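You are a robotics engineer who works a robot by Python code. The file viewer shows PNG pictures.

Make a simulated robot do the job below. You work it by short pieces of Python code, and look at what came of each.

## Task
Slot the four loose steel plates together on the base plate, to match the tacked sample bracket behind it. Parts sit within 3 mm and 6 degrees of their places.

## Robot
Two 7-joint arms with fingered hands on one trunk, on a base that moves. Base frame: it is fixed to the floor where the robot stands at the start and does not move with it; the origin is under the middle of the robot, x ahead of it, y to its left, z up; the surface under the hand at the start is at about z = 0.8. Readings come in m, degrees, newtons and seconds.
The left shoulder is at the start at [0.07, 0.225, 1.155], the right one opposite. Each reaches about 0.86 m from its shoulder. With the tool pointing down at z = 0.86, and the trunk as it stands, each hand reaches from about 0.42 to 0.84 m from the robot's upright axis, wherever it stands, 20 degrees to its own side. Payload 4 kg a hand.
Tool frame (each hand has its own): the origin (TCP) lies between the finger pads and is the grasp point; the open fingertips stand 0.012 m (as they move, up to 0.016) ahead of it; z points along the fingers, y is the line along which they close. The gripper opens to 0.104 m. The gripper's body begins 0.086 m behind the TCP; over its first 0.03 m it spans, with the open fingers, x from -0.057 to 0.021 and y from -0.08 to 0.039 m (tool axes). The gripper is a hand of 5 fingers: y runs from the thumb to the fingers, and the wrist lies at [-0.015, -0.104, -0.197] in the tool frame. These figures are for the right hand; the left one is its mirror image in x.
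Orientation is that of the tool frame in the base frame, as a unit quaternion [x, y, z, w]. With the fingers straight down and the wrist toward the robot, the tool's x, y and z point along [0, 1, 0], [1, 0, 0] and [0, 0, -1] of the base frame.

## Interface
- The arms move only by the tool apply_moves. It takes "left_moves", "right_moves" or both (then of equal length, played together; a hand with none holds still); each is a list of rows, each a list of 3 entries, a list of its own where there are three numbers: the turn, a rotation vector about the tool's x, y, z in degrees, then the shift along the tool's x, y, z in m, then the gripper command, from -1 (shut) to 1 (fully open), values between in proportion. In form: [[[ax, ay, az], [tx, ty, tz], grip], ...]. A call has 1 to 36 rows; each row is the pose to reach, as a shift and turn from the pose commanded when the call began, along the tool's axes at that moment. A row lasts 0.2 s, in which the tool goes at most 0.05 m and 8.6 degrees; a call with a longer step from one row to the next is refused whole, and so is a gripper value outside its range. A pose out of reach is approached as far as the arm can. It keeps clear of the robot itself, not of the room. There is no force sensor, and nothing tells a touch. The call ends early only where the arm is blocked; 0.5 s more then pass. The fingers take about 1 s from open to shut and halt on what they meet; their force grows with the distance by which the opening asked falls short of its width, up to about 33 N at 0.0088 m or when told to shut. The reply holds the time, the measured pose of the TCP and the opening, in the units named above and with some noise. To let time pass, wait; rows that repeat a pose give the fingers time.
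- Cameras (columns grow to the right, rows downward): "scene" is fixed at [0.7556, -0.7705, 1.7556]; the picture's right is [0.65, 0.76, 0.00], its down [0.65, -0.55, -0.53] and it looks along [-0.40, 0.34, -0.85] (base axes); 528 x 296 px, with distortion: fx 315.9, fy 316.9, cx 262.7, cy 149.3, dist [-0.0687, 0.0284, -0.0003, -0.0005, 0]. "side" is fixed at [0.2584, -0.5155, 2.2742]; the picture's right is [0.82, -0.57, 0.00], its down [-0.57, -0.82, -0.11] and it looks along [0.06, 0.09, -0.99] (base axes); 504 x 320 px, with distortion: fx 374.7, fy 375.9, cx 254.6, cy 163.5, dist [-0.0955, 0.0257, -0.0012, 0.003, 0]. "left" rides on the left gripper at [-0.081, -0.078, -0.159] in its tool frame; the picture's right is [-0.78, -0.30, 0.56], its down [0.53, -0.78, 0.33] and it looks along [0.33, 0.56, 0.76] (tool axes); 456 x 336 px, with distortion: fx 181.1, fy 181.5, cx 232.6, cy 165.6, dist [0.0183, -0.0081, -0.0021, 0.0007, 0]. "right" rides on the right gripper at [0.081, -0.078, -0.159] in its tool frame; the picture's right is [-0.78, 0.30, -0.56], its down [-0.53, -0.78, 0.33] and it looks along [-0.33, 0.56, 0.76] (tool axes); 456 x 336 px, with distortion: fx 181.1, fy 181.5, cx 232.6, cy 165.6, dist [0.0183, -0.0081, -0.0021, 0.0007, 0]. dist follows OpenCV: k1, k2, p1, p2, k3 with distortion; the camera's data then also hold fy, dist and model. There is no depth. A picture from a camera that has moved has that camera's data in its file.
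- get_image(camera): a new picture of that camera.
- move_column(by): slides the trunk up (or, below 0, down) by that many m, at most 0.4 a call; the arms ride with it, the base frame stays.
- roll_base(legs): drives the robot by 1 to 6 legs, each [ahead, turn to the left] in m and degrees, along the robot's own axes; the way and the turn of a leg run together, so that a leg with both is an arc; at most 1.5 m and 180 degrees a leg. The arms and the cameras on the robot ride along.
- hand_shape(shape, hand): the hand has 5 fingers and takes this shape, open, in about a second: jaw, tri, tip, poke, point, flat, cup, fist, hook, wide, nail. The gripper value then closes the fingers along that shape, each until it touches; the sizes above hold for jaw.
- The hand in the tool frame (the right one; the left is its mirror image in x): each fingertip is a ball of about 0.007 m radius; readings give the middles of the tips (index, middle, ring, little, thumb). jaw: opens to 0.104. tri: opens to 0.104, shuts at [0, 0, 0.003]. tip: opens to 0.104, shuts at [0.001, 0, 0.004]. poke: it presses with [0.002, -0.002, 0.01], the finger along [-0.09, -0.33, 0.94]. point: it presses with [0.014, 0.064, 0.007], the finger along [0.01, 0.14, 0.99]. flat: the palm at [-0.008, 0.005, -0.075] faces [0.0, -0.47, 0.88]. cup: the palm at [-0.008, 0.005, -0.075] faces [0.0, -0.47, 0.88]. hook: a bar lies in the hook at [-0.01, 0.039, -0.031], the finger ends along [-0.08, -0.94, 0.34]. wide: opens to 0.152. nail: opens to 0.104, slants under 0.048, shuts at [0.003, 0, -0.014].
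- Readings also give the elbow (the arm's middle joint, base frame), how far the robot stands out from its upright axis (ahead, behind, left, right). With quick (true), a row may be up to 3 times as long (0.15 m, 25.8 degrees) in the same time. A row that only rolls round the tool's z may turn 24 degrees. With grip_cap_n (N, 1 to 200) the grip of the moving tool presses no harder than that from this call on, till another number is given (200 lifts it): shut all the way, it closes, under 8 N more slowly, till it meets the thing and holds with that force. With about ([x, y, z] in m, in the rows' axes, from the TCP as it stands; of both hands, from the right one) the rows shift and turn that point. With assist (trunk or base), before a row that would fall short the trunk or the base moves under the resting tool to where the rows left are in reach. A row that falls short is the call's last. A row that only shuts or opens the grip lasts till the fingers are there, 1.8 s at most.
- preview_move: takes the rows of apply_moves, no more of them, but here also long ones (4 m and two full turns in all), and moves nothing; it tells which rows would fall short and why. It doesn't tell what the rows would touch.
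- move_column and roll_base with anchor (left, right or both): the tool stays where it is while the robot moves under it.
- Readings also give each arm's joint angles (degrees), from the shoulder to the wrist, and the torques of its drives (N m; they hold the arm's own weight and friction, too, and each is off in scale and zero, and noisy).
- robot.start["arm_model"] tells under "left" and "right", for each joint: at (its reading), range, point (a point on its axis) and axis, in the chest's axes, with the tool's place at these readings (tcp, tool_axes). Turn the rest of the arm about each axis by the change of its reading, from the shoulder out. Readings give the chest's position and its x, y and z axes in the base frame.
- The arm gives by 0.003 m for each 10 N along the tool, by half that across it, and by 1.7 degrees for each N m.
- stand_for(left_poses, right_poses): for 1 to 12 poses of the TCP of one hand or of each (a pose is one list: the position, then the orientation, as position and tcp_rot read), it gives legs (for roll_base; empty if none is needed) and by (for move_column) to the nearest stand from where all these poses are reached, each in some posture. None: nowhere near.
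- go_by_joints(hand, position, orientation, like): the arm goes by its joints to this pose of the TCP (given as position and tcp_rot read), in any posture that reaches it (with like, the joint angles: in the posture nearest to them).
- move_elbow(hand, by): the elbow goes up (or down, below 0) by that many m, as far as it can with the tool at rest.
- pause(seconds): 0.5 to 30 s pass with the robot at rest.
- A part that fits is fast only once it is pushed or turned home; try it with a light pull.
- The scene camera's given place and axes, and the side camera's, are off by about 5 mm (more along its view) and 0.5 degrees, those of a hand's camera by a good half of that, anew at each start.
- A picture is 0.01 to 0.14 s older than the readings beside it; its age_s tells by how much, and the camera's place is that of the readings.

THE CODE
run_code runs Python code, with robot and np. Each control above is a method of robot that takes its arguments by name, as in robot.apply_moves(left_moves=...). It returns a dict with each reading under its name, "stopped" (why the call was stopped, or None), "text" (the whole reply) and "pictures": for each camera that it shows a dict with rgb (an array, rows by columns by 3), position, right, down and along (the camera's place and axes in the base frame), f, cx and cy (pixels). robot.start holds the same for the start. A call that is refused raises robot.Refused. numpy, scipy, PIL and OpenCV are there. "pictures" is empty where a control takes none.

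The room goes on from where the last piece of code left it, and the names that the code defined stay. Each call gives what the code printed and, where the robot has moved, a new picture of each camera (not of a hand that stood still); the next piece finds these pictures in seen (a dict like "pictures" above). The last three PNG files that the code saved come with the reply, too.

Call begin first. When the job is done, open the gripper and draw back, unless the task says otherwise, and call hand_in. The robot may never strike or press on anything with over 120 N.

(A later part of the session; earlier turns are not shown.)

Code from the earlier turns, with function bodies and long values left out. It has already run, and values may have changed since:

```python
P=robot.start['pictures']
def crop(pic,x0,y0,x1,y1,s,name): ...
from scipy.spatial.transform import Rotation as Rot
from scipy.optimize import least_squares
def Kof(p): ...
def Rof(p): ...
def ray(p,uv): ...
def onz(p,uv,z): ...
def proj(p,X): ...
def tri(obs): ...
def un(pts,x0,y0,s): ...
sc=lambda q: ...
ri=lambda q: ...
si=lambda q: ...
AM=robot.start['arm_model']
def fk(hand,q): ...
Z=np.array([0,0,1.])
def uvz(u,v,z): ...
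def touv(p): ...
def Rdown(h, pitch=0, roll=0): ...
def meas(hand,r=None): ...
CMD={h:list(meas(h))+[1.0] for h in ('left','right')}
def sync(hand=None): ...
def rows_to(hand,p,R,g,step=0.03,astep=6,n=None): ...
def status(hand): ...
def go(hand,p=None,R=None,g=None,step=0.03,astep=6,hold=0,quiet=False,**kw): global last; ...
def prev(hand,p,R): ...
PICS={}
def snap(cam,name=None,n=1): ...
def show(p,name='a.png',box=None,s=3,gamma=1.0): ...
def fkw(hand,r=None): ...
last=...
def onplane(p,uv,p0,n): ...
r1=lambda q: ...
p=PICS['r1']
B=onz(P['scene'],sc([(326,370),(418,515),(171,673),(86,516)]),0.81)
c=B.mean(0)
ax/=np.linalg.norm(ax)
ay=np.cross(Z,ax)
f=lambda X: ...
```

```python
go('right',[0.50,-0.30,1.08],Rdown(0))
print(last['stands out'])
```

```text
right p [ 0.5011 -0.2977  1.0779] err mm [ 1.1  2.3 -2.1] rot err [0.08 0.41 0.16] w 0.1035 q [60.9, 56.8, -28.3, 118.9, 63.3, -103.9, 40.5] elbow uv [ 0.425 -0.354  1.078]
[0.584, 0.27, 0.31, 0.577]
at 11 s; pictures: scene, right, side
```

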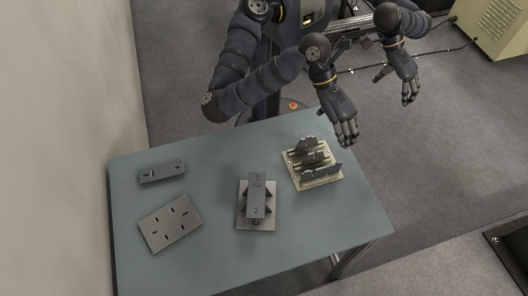

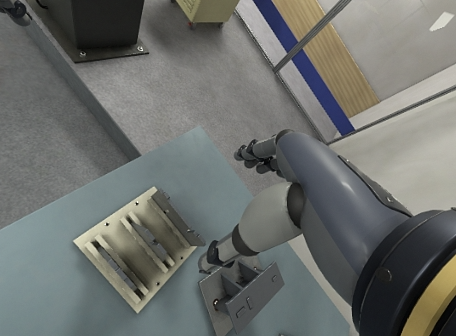

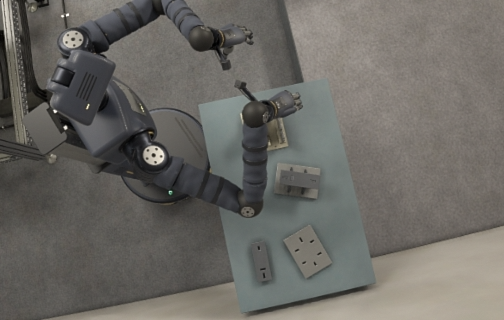

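```python
def ik(hand,p,R,stand,q0=None,ez=None):
    # stand: (x,y,heading deg,chest z)
    C=Rot.from_euler('z',stand[2],degrees=True).as_matrix();c=np.array([stand[0],stand[1],stand[3]])
    pl=C.T@(p-c);Rl=C.T@R
    rg=np.array(AM[hand]['range'])
    def res(q):
        a,B,pts=fk(hand,q)
        r=list((a-pl)*100)+list(Rot.from_matrix(B@Rl.T).as_rotvec()*20)
        if ez is not None: r.append((pts[3][2]+c[2]-ez)*5)
        r+=list((q-rg.mean(1))/(rg[:,1]-rg[:,0])*0.05)
        return r
    q0=np.array(q0 if q0 is not None else [30,50,10,100,60,-90,30],float)
    s=least_squares(res,q0,bounds=(rg[:,0]+2,rg[:,1]-2))
    a,B,pts=fk(hand,s.x)
    return s.x,np.linalg.norm(s.fun[:6]),touv(C@pts[3]+c)
keys={'rackA':(uvz(0.47,-0.08,0.87),-23),'rackS':(uvz(0.6,-0.08,0.87),-23),'rackSup':(uvz(0.6,-0.08,0.98),-23),'spine':(np.array([0.323,-0.78,0.87]),-5),'spineup':(np.array([0.323,-0.78,0.97]),-5),'rib':(np.array([0.323,-0.78,0.87]),-95),'ribup':(np.array([0.323,-0.78,0.97]),-95),'top':(uvz(0.425,-0.585,0.82),-24.5)}
for st in [(0,-0.13,-15,1.155),(0,-0.13,-15,1.25),(0,-0.18,-10,1.2)]:
    s=uvz(st[0],st[1],0);stand=(s[0],s[1],st[2]-23.8,st[3]);print(st)
    for k,(p,h) in keys.items():
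        q,e,el=ik('right',p,Rdown(h),stand);print(' ',k,q.round(0),round(e,2),el.round(2))
```

```text
(0, -0.13, -15, 1.155)
  rackA [  49.   -8.  -70.   97.   13. -100.   61.] 0.0 [ 0.27 -0.37  0.95]
  rackS [ 58. -17. -62.  64.  16. -81.  49.] 0.0 [ 0.3  -0.33  1.  ]
  rackSup [ 73. -16. -63.  67.  30. -89.  52.] 0.0 [ 0.33 -0.34  1.07]
  spine [ 59.  32. -39.  58.  65. -67. -25.] 0.0 [ 0.21 -0.59  1.02]
  spineup [ 68.  33. -40.  61.  67. -77. -21.] 0.0 [ 0.22 -0.6   1.07]
  rib [ 57.  14. -32.  60.  -0. -95.  69.] 0.0 [ 0.26 -0.51  0.99]
  ribup [  66.   15.  -32.   63.    3. -105.   65.] 0.0 [ 0.28 -0.51  1.04]
  top [ 31.  66. -42. 107.  54. -53.  23.] 0.0 [ 0.02 -0.67  1.03]
(0, -0.13, -15, 1.25)
  rackA [ 34.  -8. -67.  90.  -2. -88.  54.] 0.0 [ 0.21 -0.35  0.98]
  rackS [ 47. -19. -59.  55.   5. -70.  47.] 0.0 [ 0.27 -0.3   1.05]
  rackSup [ 60. -17. -62.  65.  18. -83.  50.] 0.0 [ 0.3  -0.33  1.1 ]
  spine [ 53.  26. -35.  48.  63. -59. -35.] 0.0 [ 0.21 -0.56  1.08]
  spineup [ 60.  32. -39.  58.  65. -67. -25.] 0.0 [ 0.21 -0.59  1.12]
  rib [ 51.  11. -31.  51.  -5. -83.  73.] 0.0 [ 0.25 -0.48  1.06]
  ribup [ 57.  14. -32.  60.   0. -96.  69.] 0.0 [ 0.26 -0.51  1.09]
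  top [ 25.  59. -46.  97.  47. -43.  21.] 0.0 [ 0.02 -0.65  1.09]
(0, -0.18, -10, 1.2)
  rackA [ 40. -12. -67.  90.   1. -96.  59.] 0.0 [ 0.25 -0.36  0.96]
  rackS [ 53. -20. -59.  58.   7. -77.  51.] 0.0 [ 0.3  -0.33  1.02]
  rackSup [ 66. -18. -61.  64.  21. -88.  54.] 0.0 [ 0.33 -0.34  1.09]
  spine [ 51.  39. -43.  69.  65. -60. -15.] 0.0 [ 0.21 -0.65  1.05]
  spineup [ 60.  42. -43.  74.  67. -71. -10.] 0.0 [ 0.22 -0.66  1.09]
  rib [ 49.  17. -32.  68.  -2. -98.  76.] 0.0 [ 0.26 -0.54  1.  ]
  ribup [  57.   18.  -32.   73.    2. -109.   71.] 0.0 [ 0.28 -0.55  1.04]
  top [ 21.  68. -43. 112.  41. -49.  37.] 0.0 [ 0.04 -0.72  1.08]
at 11 s; pictures: none, as the robot has not moved
```

```python
last=robot.move_column(by=0.06); sync()
last=robot.move_elbow(hand='right',by=-0.08); status('right'); print(last['stands out'])
last=robot.roll_base(legs=[[-0.2,0],[0,-25]]); sync(); print(last['stopped'],last['robot x, y, heading'],touv(last['right_elbow']),last['stands out'])
```

```text
right p [ 0.5027 -0.296   1.1366] err mm [ 3.5  1.8 -1.2] rot err [ 0.16  0.   -0.  ] w 0.1035 q [53.6, 46.0, -14.8, 119.1, 54.5, -114.2, 33.9] elbow uv [ 0.429 -0.311  1.09 ]
[0.584, 0.27, 0.311, 0.539]
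None [-0.1907, -0.0001, -24.9] [ 0.0847 -0.5428  1.0925] [0.584, 0.27, 0.311, 0.539]
at 16 s; pictures: scene, right, left, side
```

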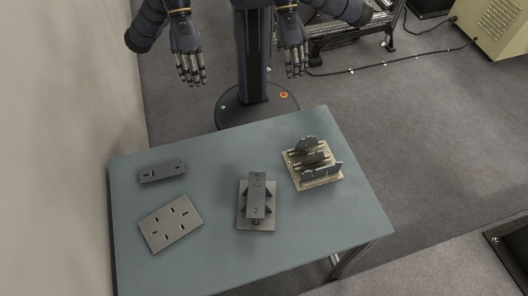

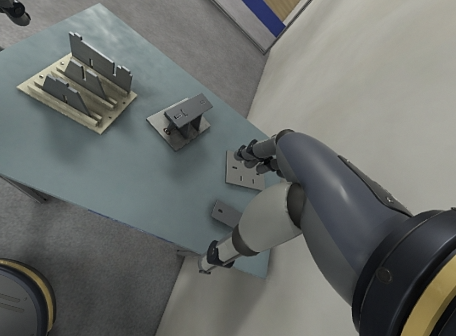

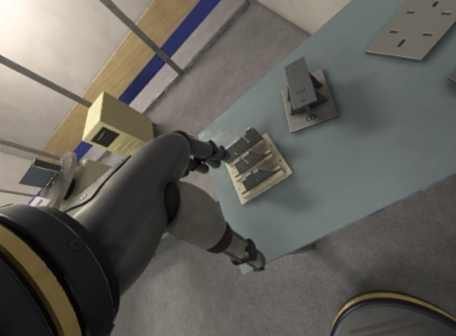

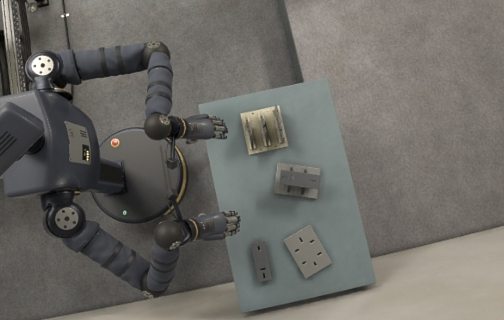

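```python
snap('scene','scene1',8);snap('side','side1',8);snap('right','r2',4);snap('left','l1',4)
last=robot.roll_base(legs=[[0,-14],[0.175,0]]); sync(); print(last['stopped'],last['robot x, y, heading'],touv(last['right_elbow']),last['stands out'])
print(touv(last['chest position']))
```

```text
None [-0.0577, -0.1083, -39.1] [ 0.1323 -0.6359  1.0944] [0.585, 0.27, 0.31, 0.54]
[-0.0063 -0.1239  1.215 ]
at 18 s; pictures: scene, right, left, side
```

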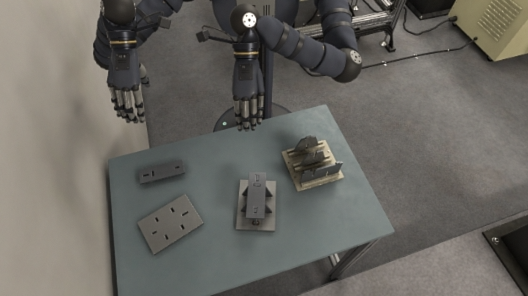

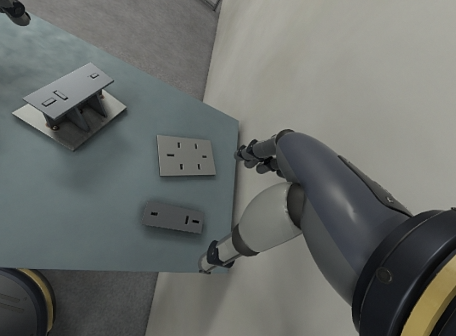

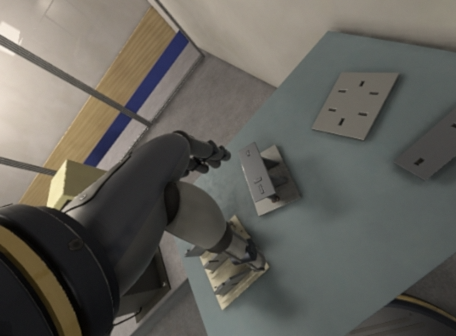

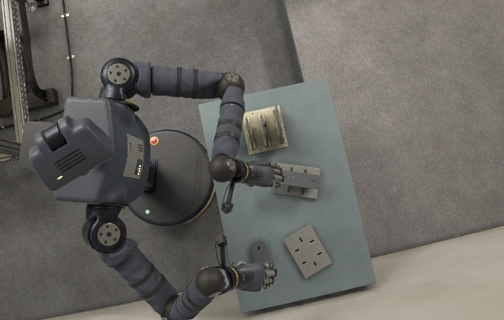

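```python
from scipy.spatial.transform import Slerp
def sgo(hand,p=None,R=None,seg=0.07,aseg=20,**kw):
    p0,R0,_=CMD[hand]; p=p0 if p is None else np.array(p,float); R=R0 if R is None else R
    ang=np.linalg.norm(Rot.from_matrix(R0.T@R).as_rotvec(degrees=True))
    n=max(1,int(np.ceil(max(np.linalg.norm(p-p0)/seg,ang/aseg))))
    sl=Slerp([0,1],Rot.from_matrix([R0,R]))
    for k in range(1,n+1):
        r=go(hand,p0+(p-p0)*k/n,sl(k/n).as_matrix(),quiet=True,**kw)
        if r['stopped']: return False
        pm,Rm=meas(hand)
        if np.linalg.norm(pm-CMD[hand][0])>0.012: print('off course');status(hand);return False
        if touv(last['right_elbow'])[1]<-0.675: print('elbow near wall');status(hand);return False
    status(hand); return True
snap('right','r3',4);snap('left','l2',4)
sgo('left',uvz(0.50,-0.08,1.10))
if sgo('right',uvz(0.47,-0.55,1.0),Rdown(-60)):
    show(snap('right','r4',4))
```

```text
left p [ 0.4247 -0.2724  1.0979] err mm [-0.4962  2.5694 -2.1   ] rot err [-0.1  -0.05 -0.  ] w 0.1036 q [84.3, 52.1, -66.9, 128.7, 62.9, -95.8, 69.8] elbow uv [0.392 0.261 1.204]
right p [ 0.208  -0.6929  1.0007] err mm [-0.0811 -0.0059  0.7   ] rot err [ 0.03 -0.11  0.02] w 0.1035 q [47.6, 45.1, -36.3, 109.6, 33.7, -98.3, 55.4] elbow uv [ 0.122 -0.623  1.064]
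at 25 s; pictures: scene, right, left, side, a.png
```

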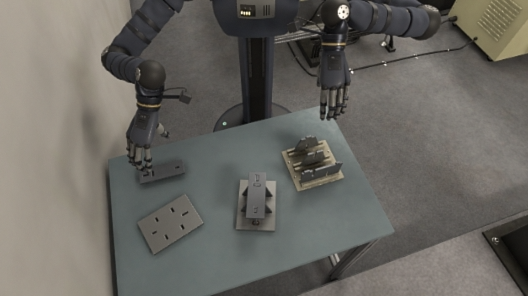

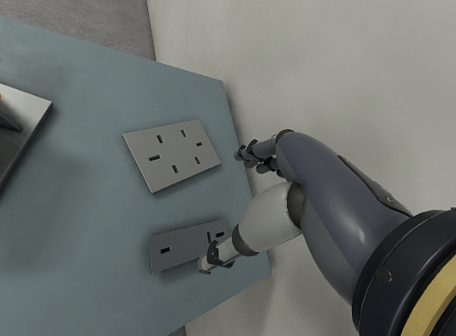

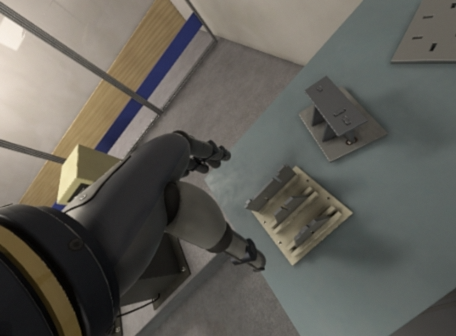

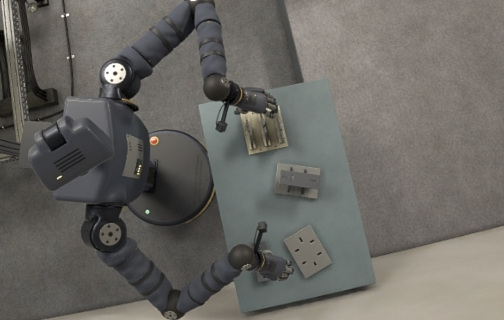

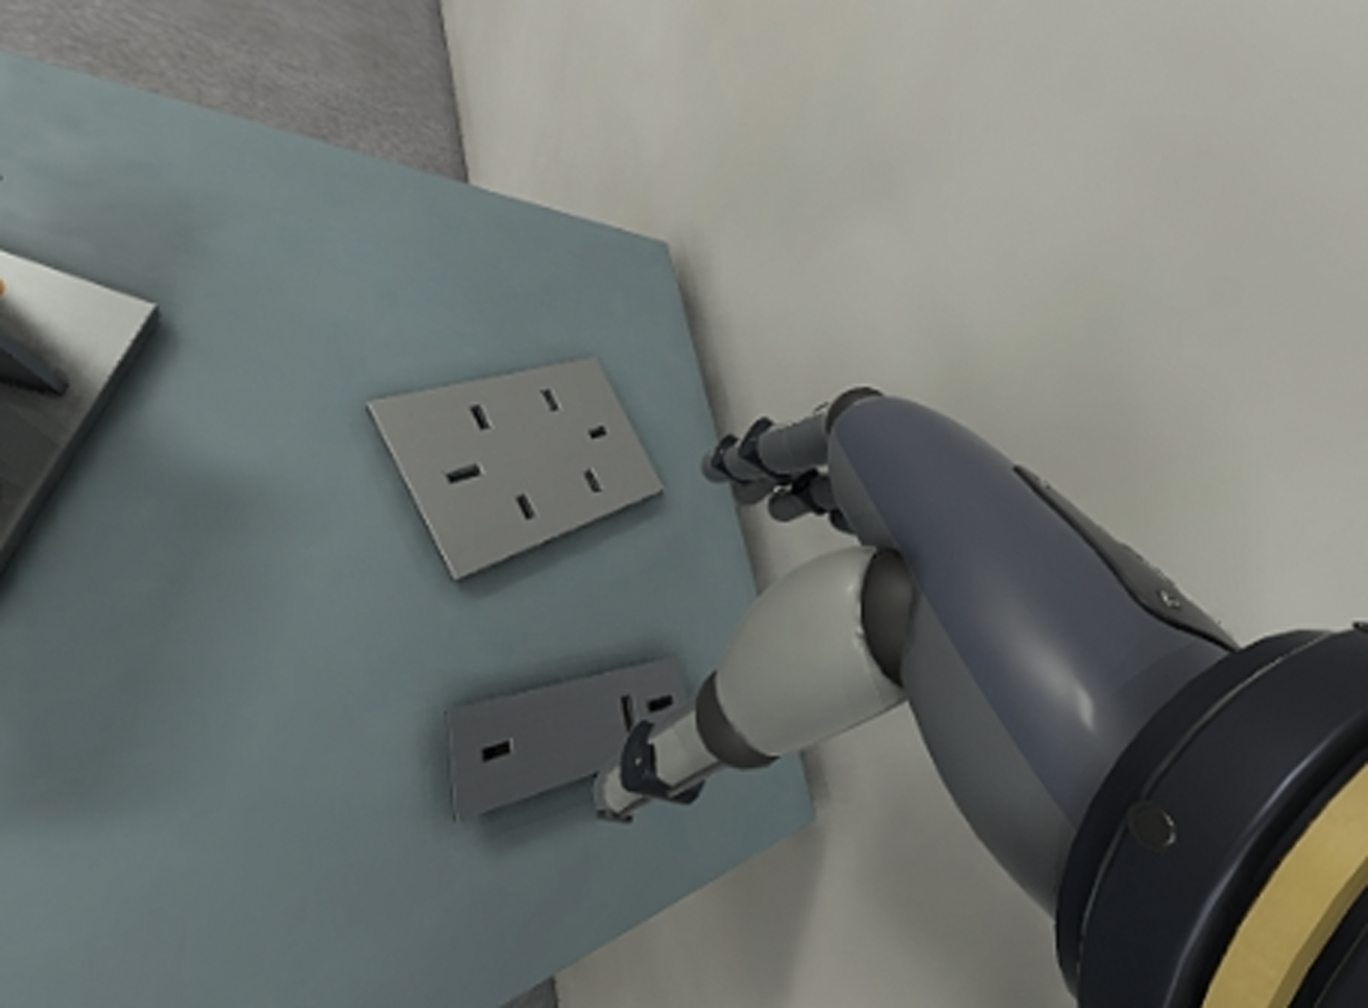

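```python
if sgo('right',uvz(0.43,-0.62,0.88),Rdown(-70)):
    show(snap('right','r5',4),'a.png',(0,60,280,320),5)
    if sgo('right',uvz(0.58,-0.63,0.86),Rdown(-80)):
        show(snap('right','r6',4),'b.png',(0,60,280,320),5)
```

```text
right p [ 0.1431 -0.7383  0.8802] err mm [-0.1346  2.4995  0.2   ] rot err [ 0.13 -0.09 -0.08] w 0.1035 q [29.8, 52.7, -35.1, 105.6, 26.1, -82.3, 64.7] elbow uv [ 0.047 -0.634  1.042]
right p [ 0.2732 -0.8094  0.8625] err mm [-3.2431  1.0809  2.5   ] rot err [ 0.01 -0.11  0.1 ] w 0.1035 q [50.9, 28.0, -41.8, 64.7, 15.5, -77.9, 62.3] elbow uv [ 0.196 -0.558  1.04 ]
at 30 s; pictures: scene, right, side, a.png, b.png
```

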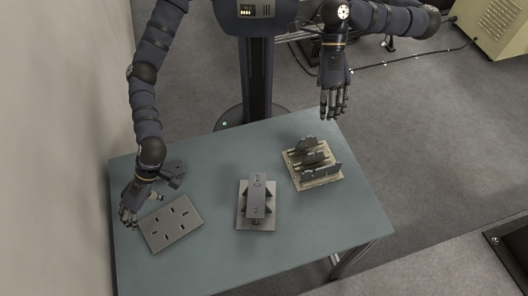

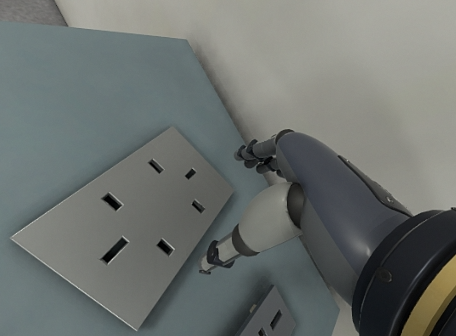

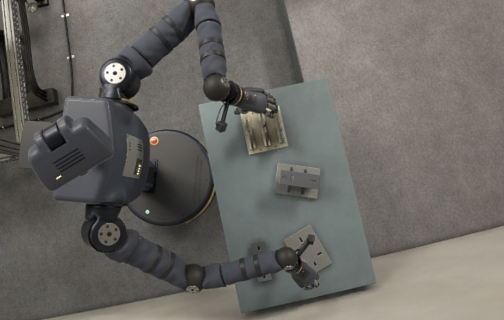

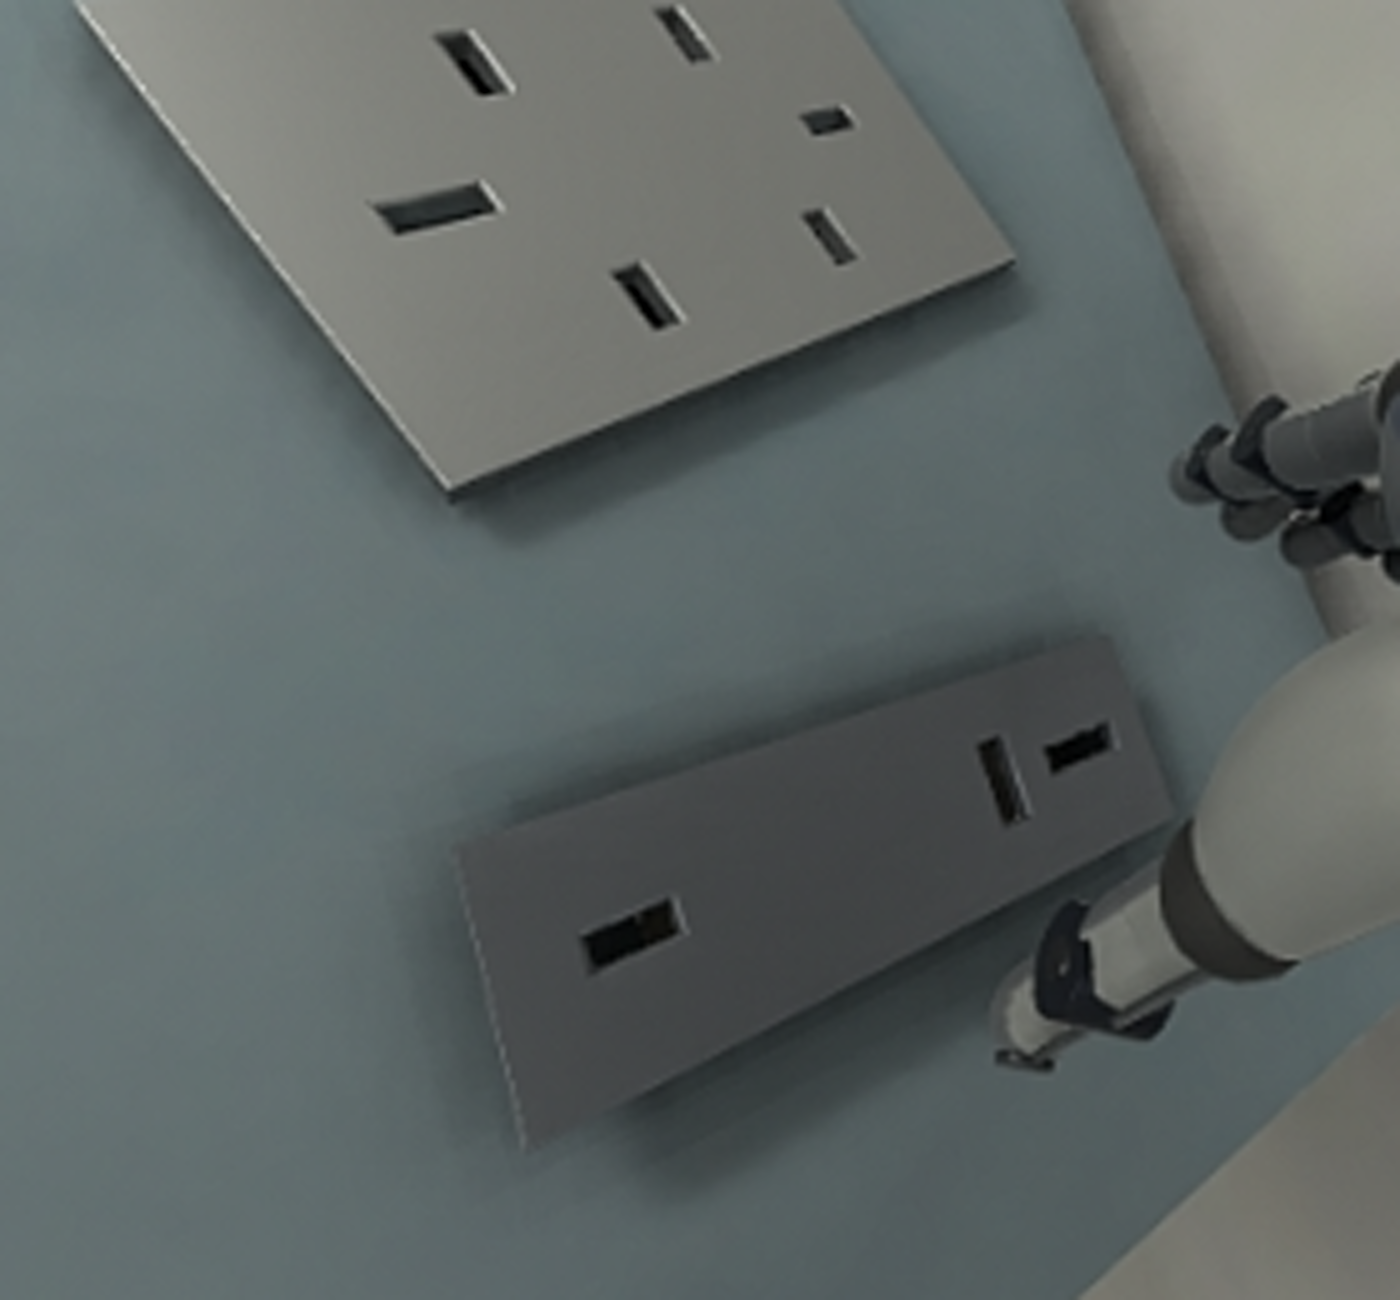

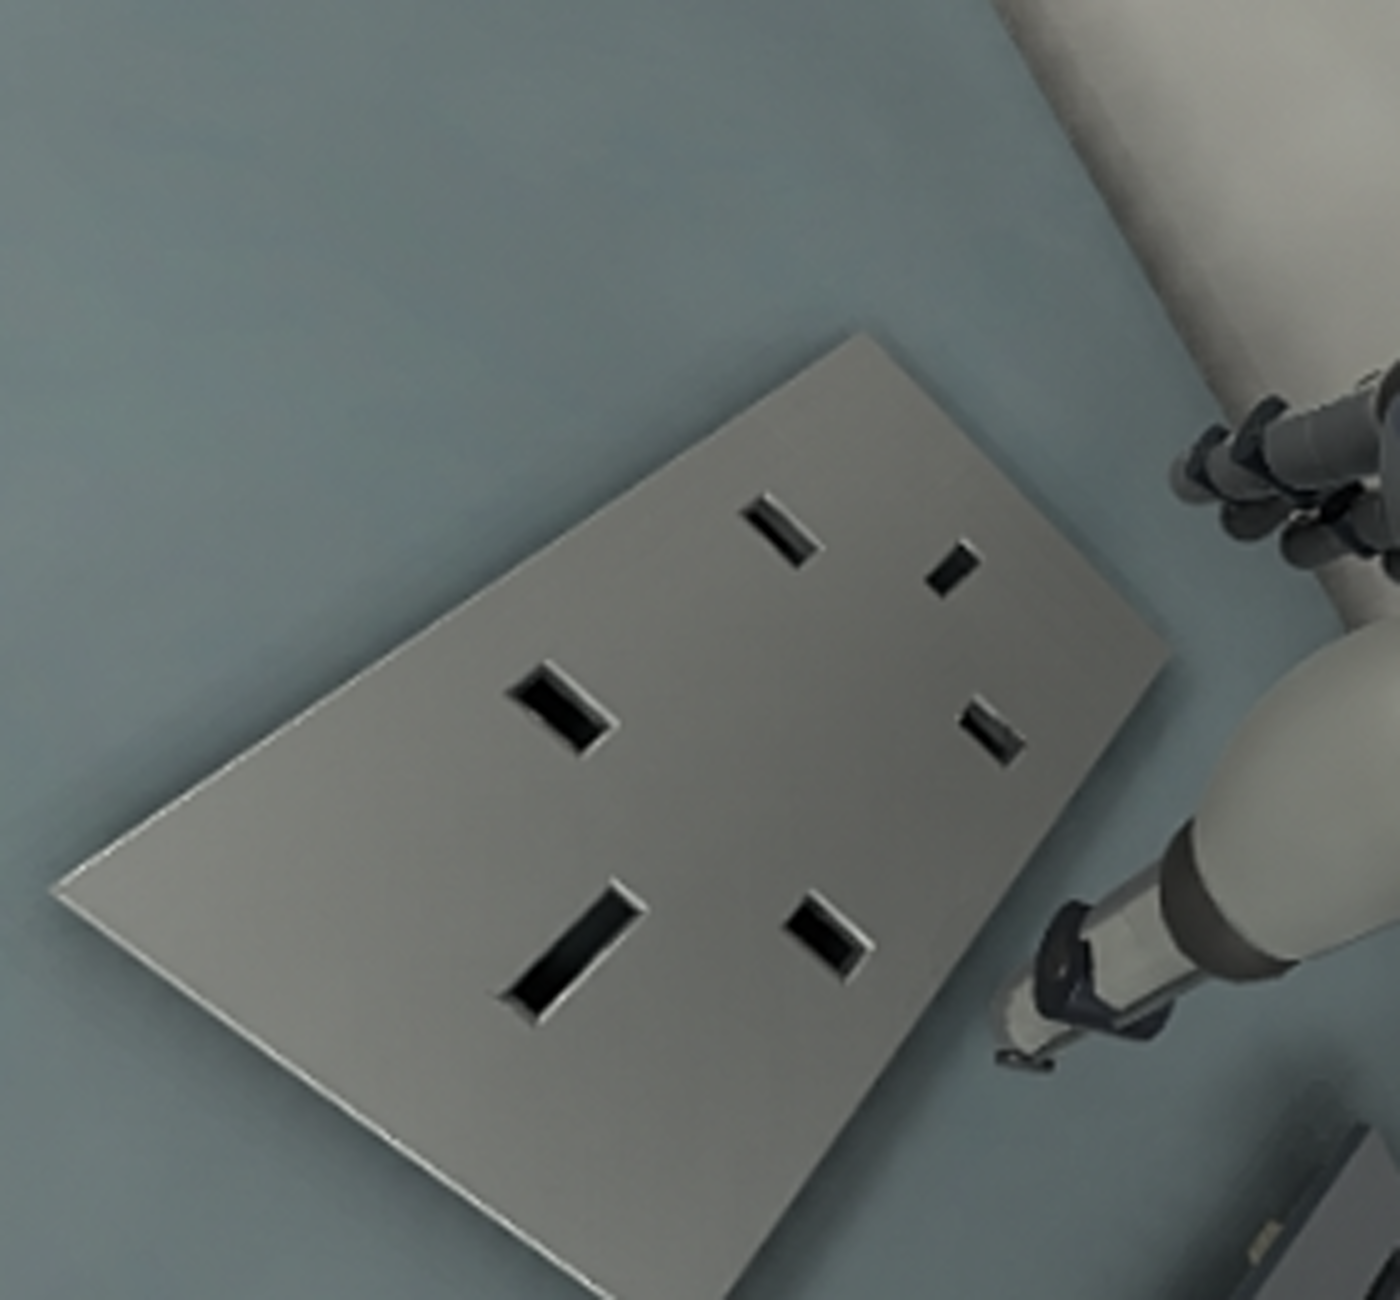

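```python
Bc=np.array([0.323,-0.78,0])
ok=sgo('right',Bc+[0,0,0.89],Rdown(-95)); snap('right','r7',4)
if ok: ok=sgo('right',Bc+[0,0,0.95],Rdown(-50)); snap('right','r8',4)
if ok: ok=sgo('right',Bc+[0,0,0.90],Rdown(-5)); show(snap('right','r9',4),'a.png')
if ok: ok=sgo('right',uvz(0.58,-0.47,0.89),Rdown(-5,25)); show(snap('right','r10',4),'b.png')
```

```text
right p [ 0.3226 -0.7779  0.8919] err mm [-0.4  2.1  1.9] rot err [-0.12 -0.11 -0.27] w 0.1035 q [58.6, 16.3, -42.6, 54.2, 7.5, -89.0, 75.7] elbow uv [ 0.251 -0.505  1.062]
right p [ 0.3243 -0.7793  0.9521] err mm [1.3 0.7 2.1] rot err [ 0.01 -0.36 -0.01] w 0.1035 q [57.8, 29.9, -40.8, 70.4, 31.7, -75.1, 33.3] elbow uv [ 0.206 -0.573  1.074]
right p [ 0.3232 -0.7784  0.9011] err mm [0.2 1.6 1.1] rot err [-0.07  0.25 -0.03] w 0.1035 q [58.3, 29.4, -37.9, 52.2, 64.3, -64.4, -29.8] elbow uv [ 0.211 -0.571  1.075]
right p [ 0.3427 -0.6644  0.8918] err mm [ 1.6897 -0.3127  1.8   ] rot err [-0.44 -0.08 -0.16] w 0.1035 q [32.5, 35.5, -32.6, 87.4, 58.0, -37.8, -14.6] elbow uv [ 0.114 -0.578  0.99 ]
at 39 s; pictures: scene, right, side, a.png, b.png
```

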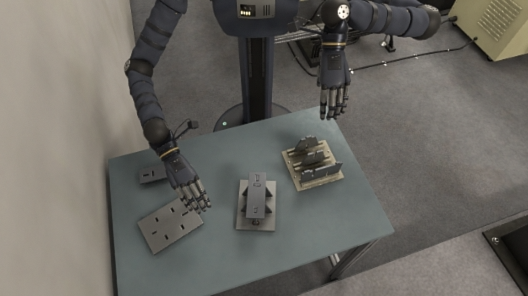

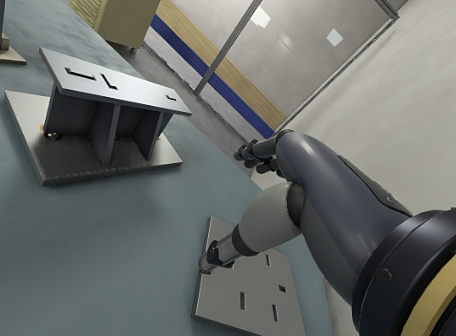

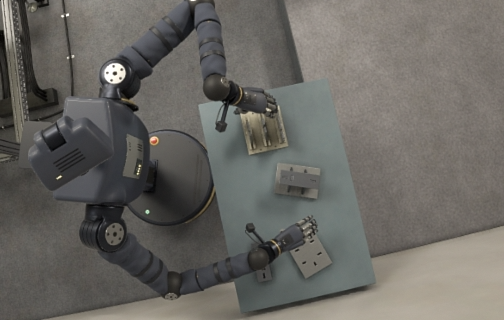

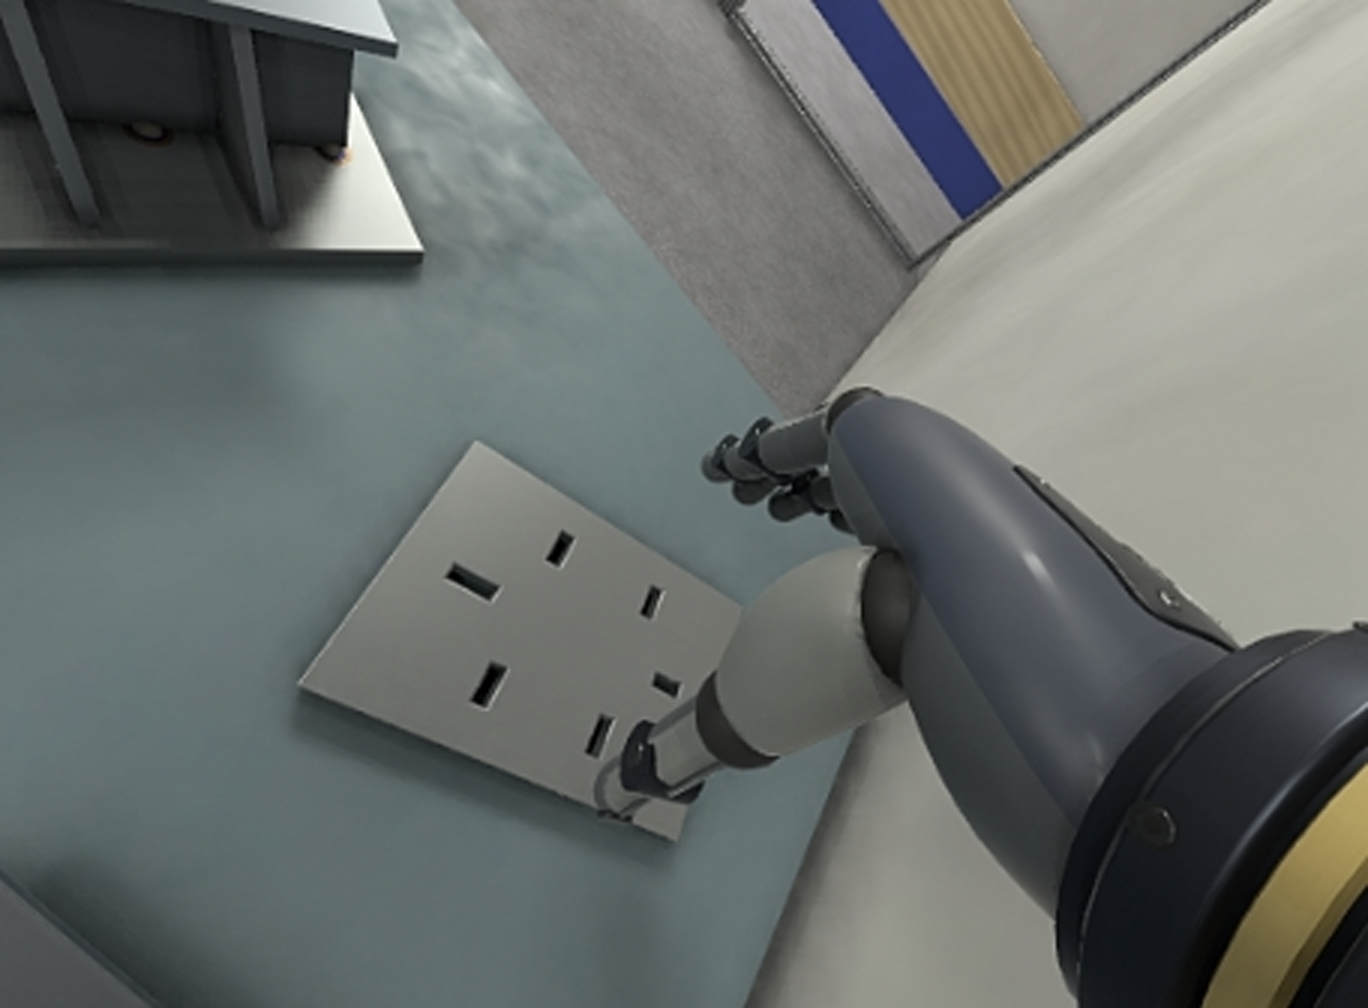

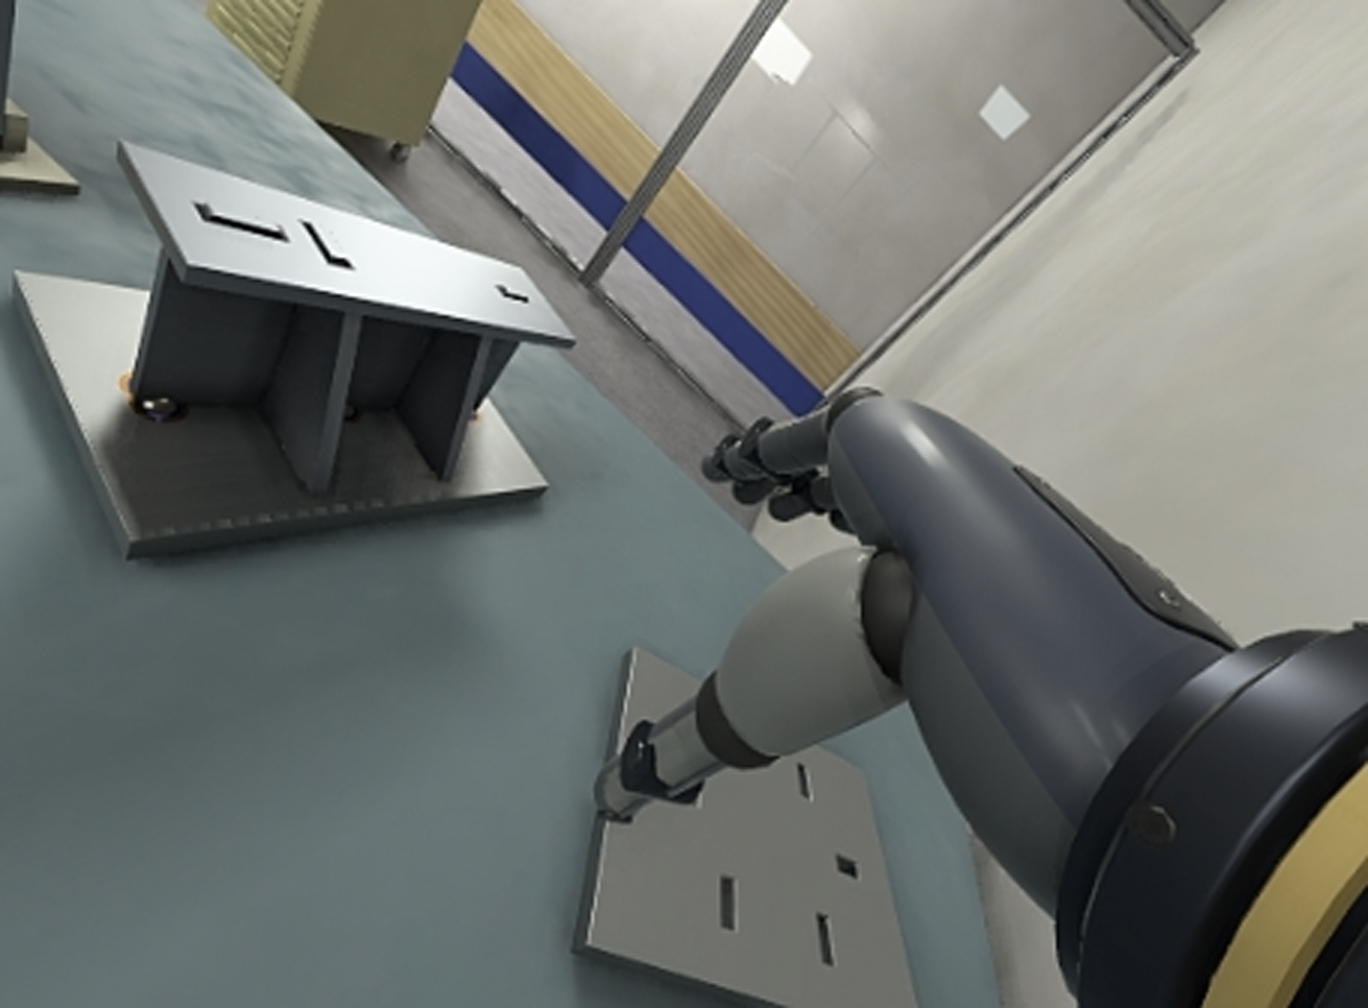

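```python
ok=sgo('left',uvz(0.52,0.03,0.96),Rdown(-35)); show(snap('left','l3',4),'c.png')
ok=sgo('left',uvz(0.50,0.22,1.05),Rdown(-35)); snap('left','l4',4)
ok=sgo('right',uvz(0.52,-0.45,0.98),Rdown(-5,15)); snap('right','r11',4)
if ok: ok=sgo('right',uvz(0.50,-0.18,0.96),Rdown(-15,25)); show(snap('right','r12',4),'a.png')
if ok: ok=sgo('right',uvz(0.60,-0.15,0.935),Rdown(-15,0)); show(snap('right','r13',4),'b.png')
```

```text
left p [ 0.4877 -0.1799  0.9619] err mm [-0.1854  2.4948  1.9   ] rot err [ 0.05  0.15 -0.23] w 0.1036 q [66.6, 74.4, -76.1, 130.1, 46.4, -69.7, 65.8] elbow uv [0.297 0.349 1.176]
left p [ 0.5457 -0.0006  1.0473] err mm [-0.5598 -0.1185 -2.7   ] rot err [-0.1  -0.05 -0.23] w 0.1036 q [74.1, 107.5, -72.0, 124.2, 80.4, -55.5, 25.8] elbow uv [0.126 0.403 1.247]
right p [ 0.2952 -0.6218  0.9792] err mm [ 1.0164 -0.2246 -0.8   ] rot err [-0.15 -0.13 -0.09] w 0.1035 q [37.6, 41.8, -31.1, 106.4, 53.6, -61.9, 3.9] elbow uv [ 0.109 -0.605  1.027]
right p [ 0.3859 -0.3658  0.9595] err mm [ 1.0583  0.6654 -0.5   ] rot err [-0.28 -0.08  0.05] w 0.1035 q [29.2, 7.3, -53.3, 115.9, -6.7, -75.1, 36.9] elbow uv [ 0.159 -0.427  0.932]
right p [ 0.4897 -0.3782  0.936 ] err mm [1.256  1.1711 1.    ] rot err [-0.41 -0.03  0.05] w 0.1035 q [55.4, -6.3, -55.3, 73.8, 21.5, -79.5, 34.3] elbow uv [ 0.281 -0.381  1.04 ]
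at 54 s; pictures: scene, right, left, side, c.png, a.png, b.png
```

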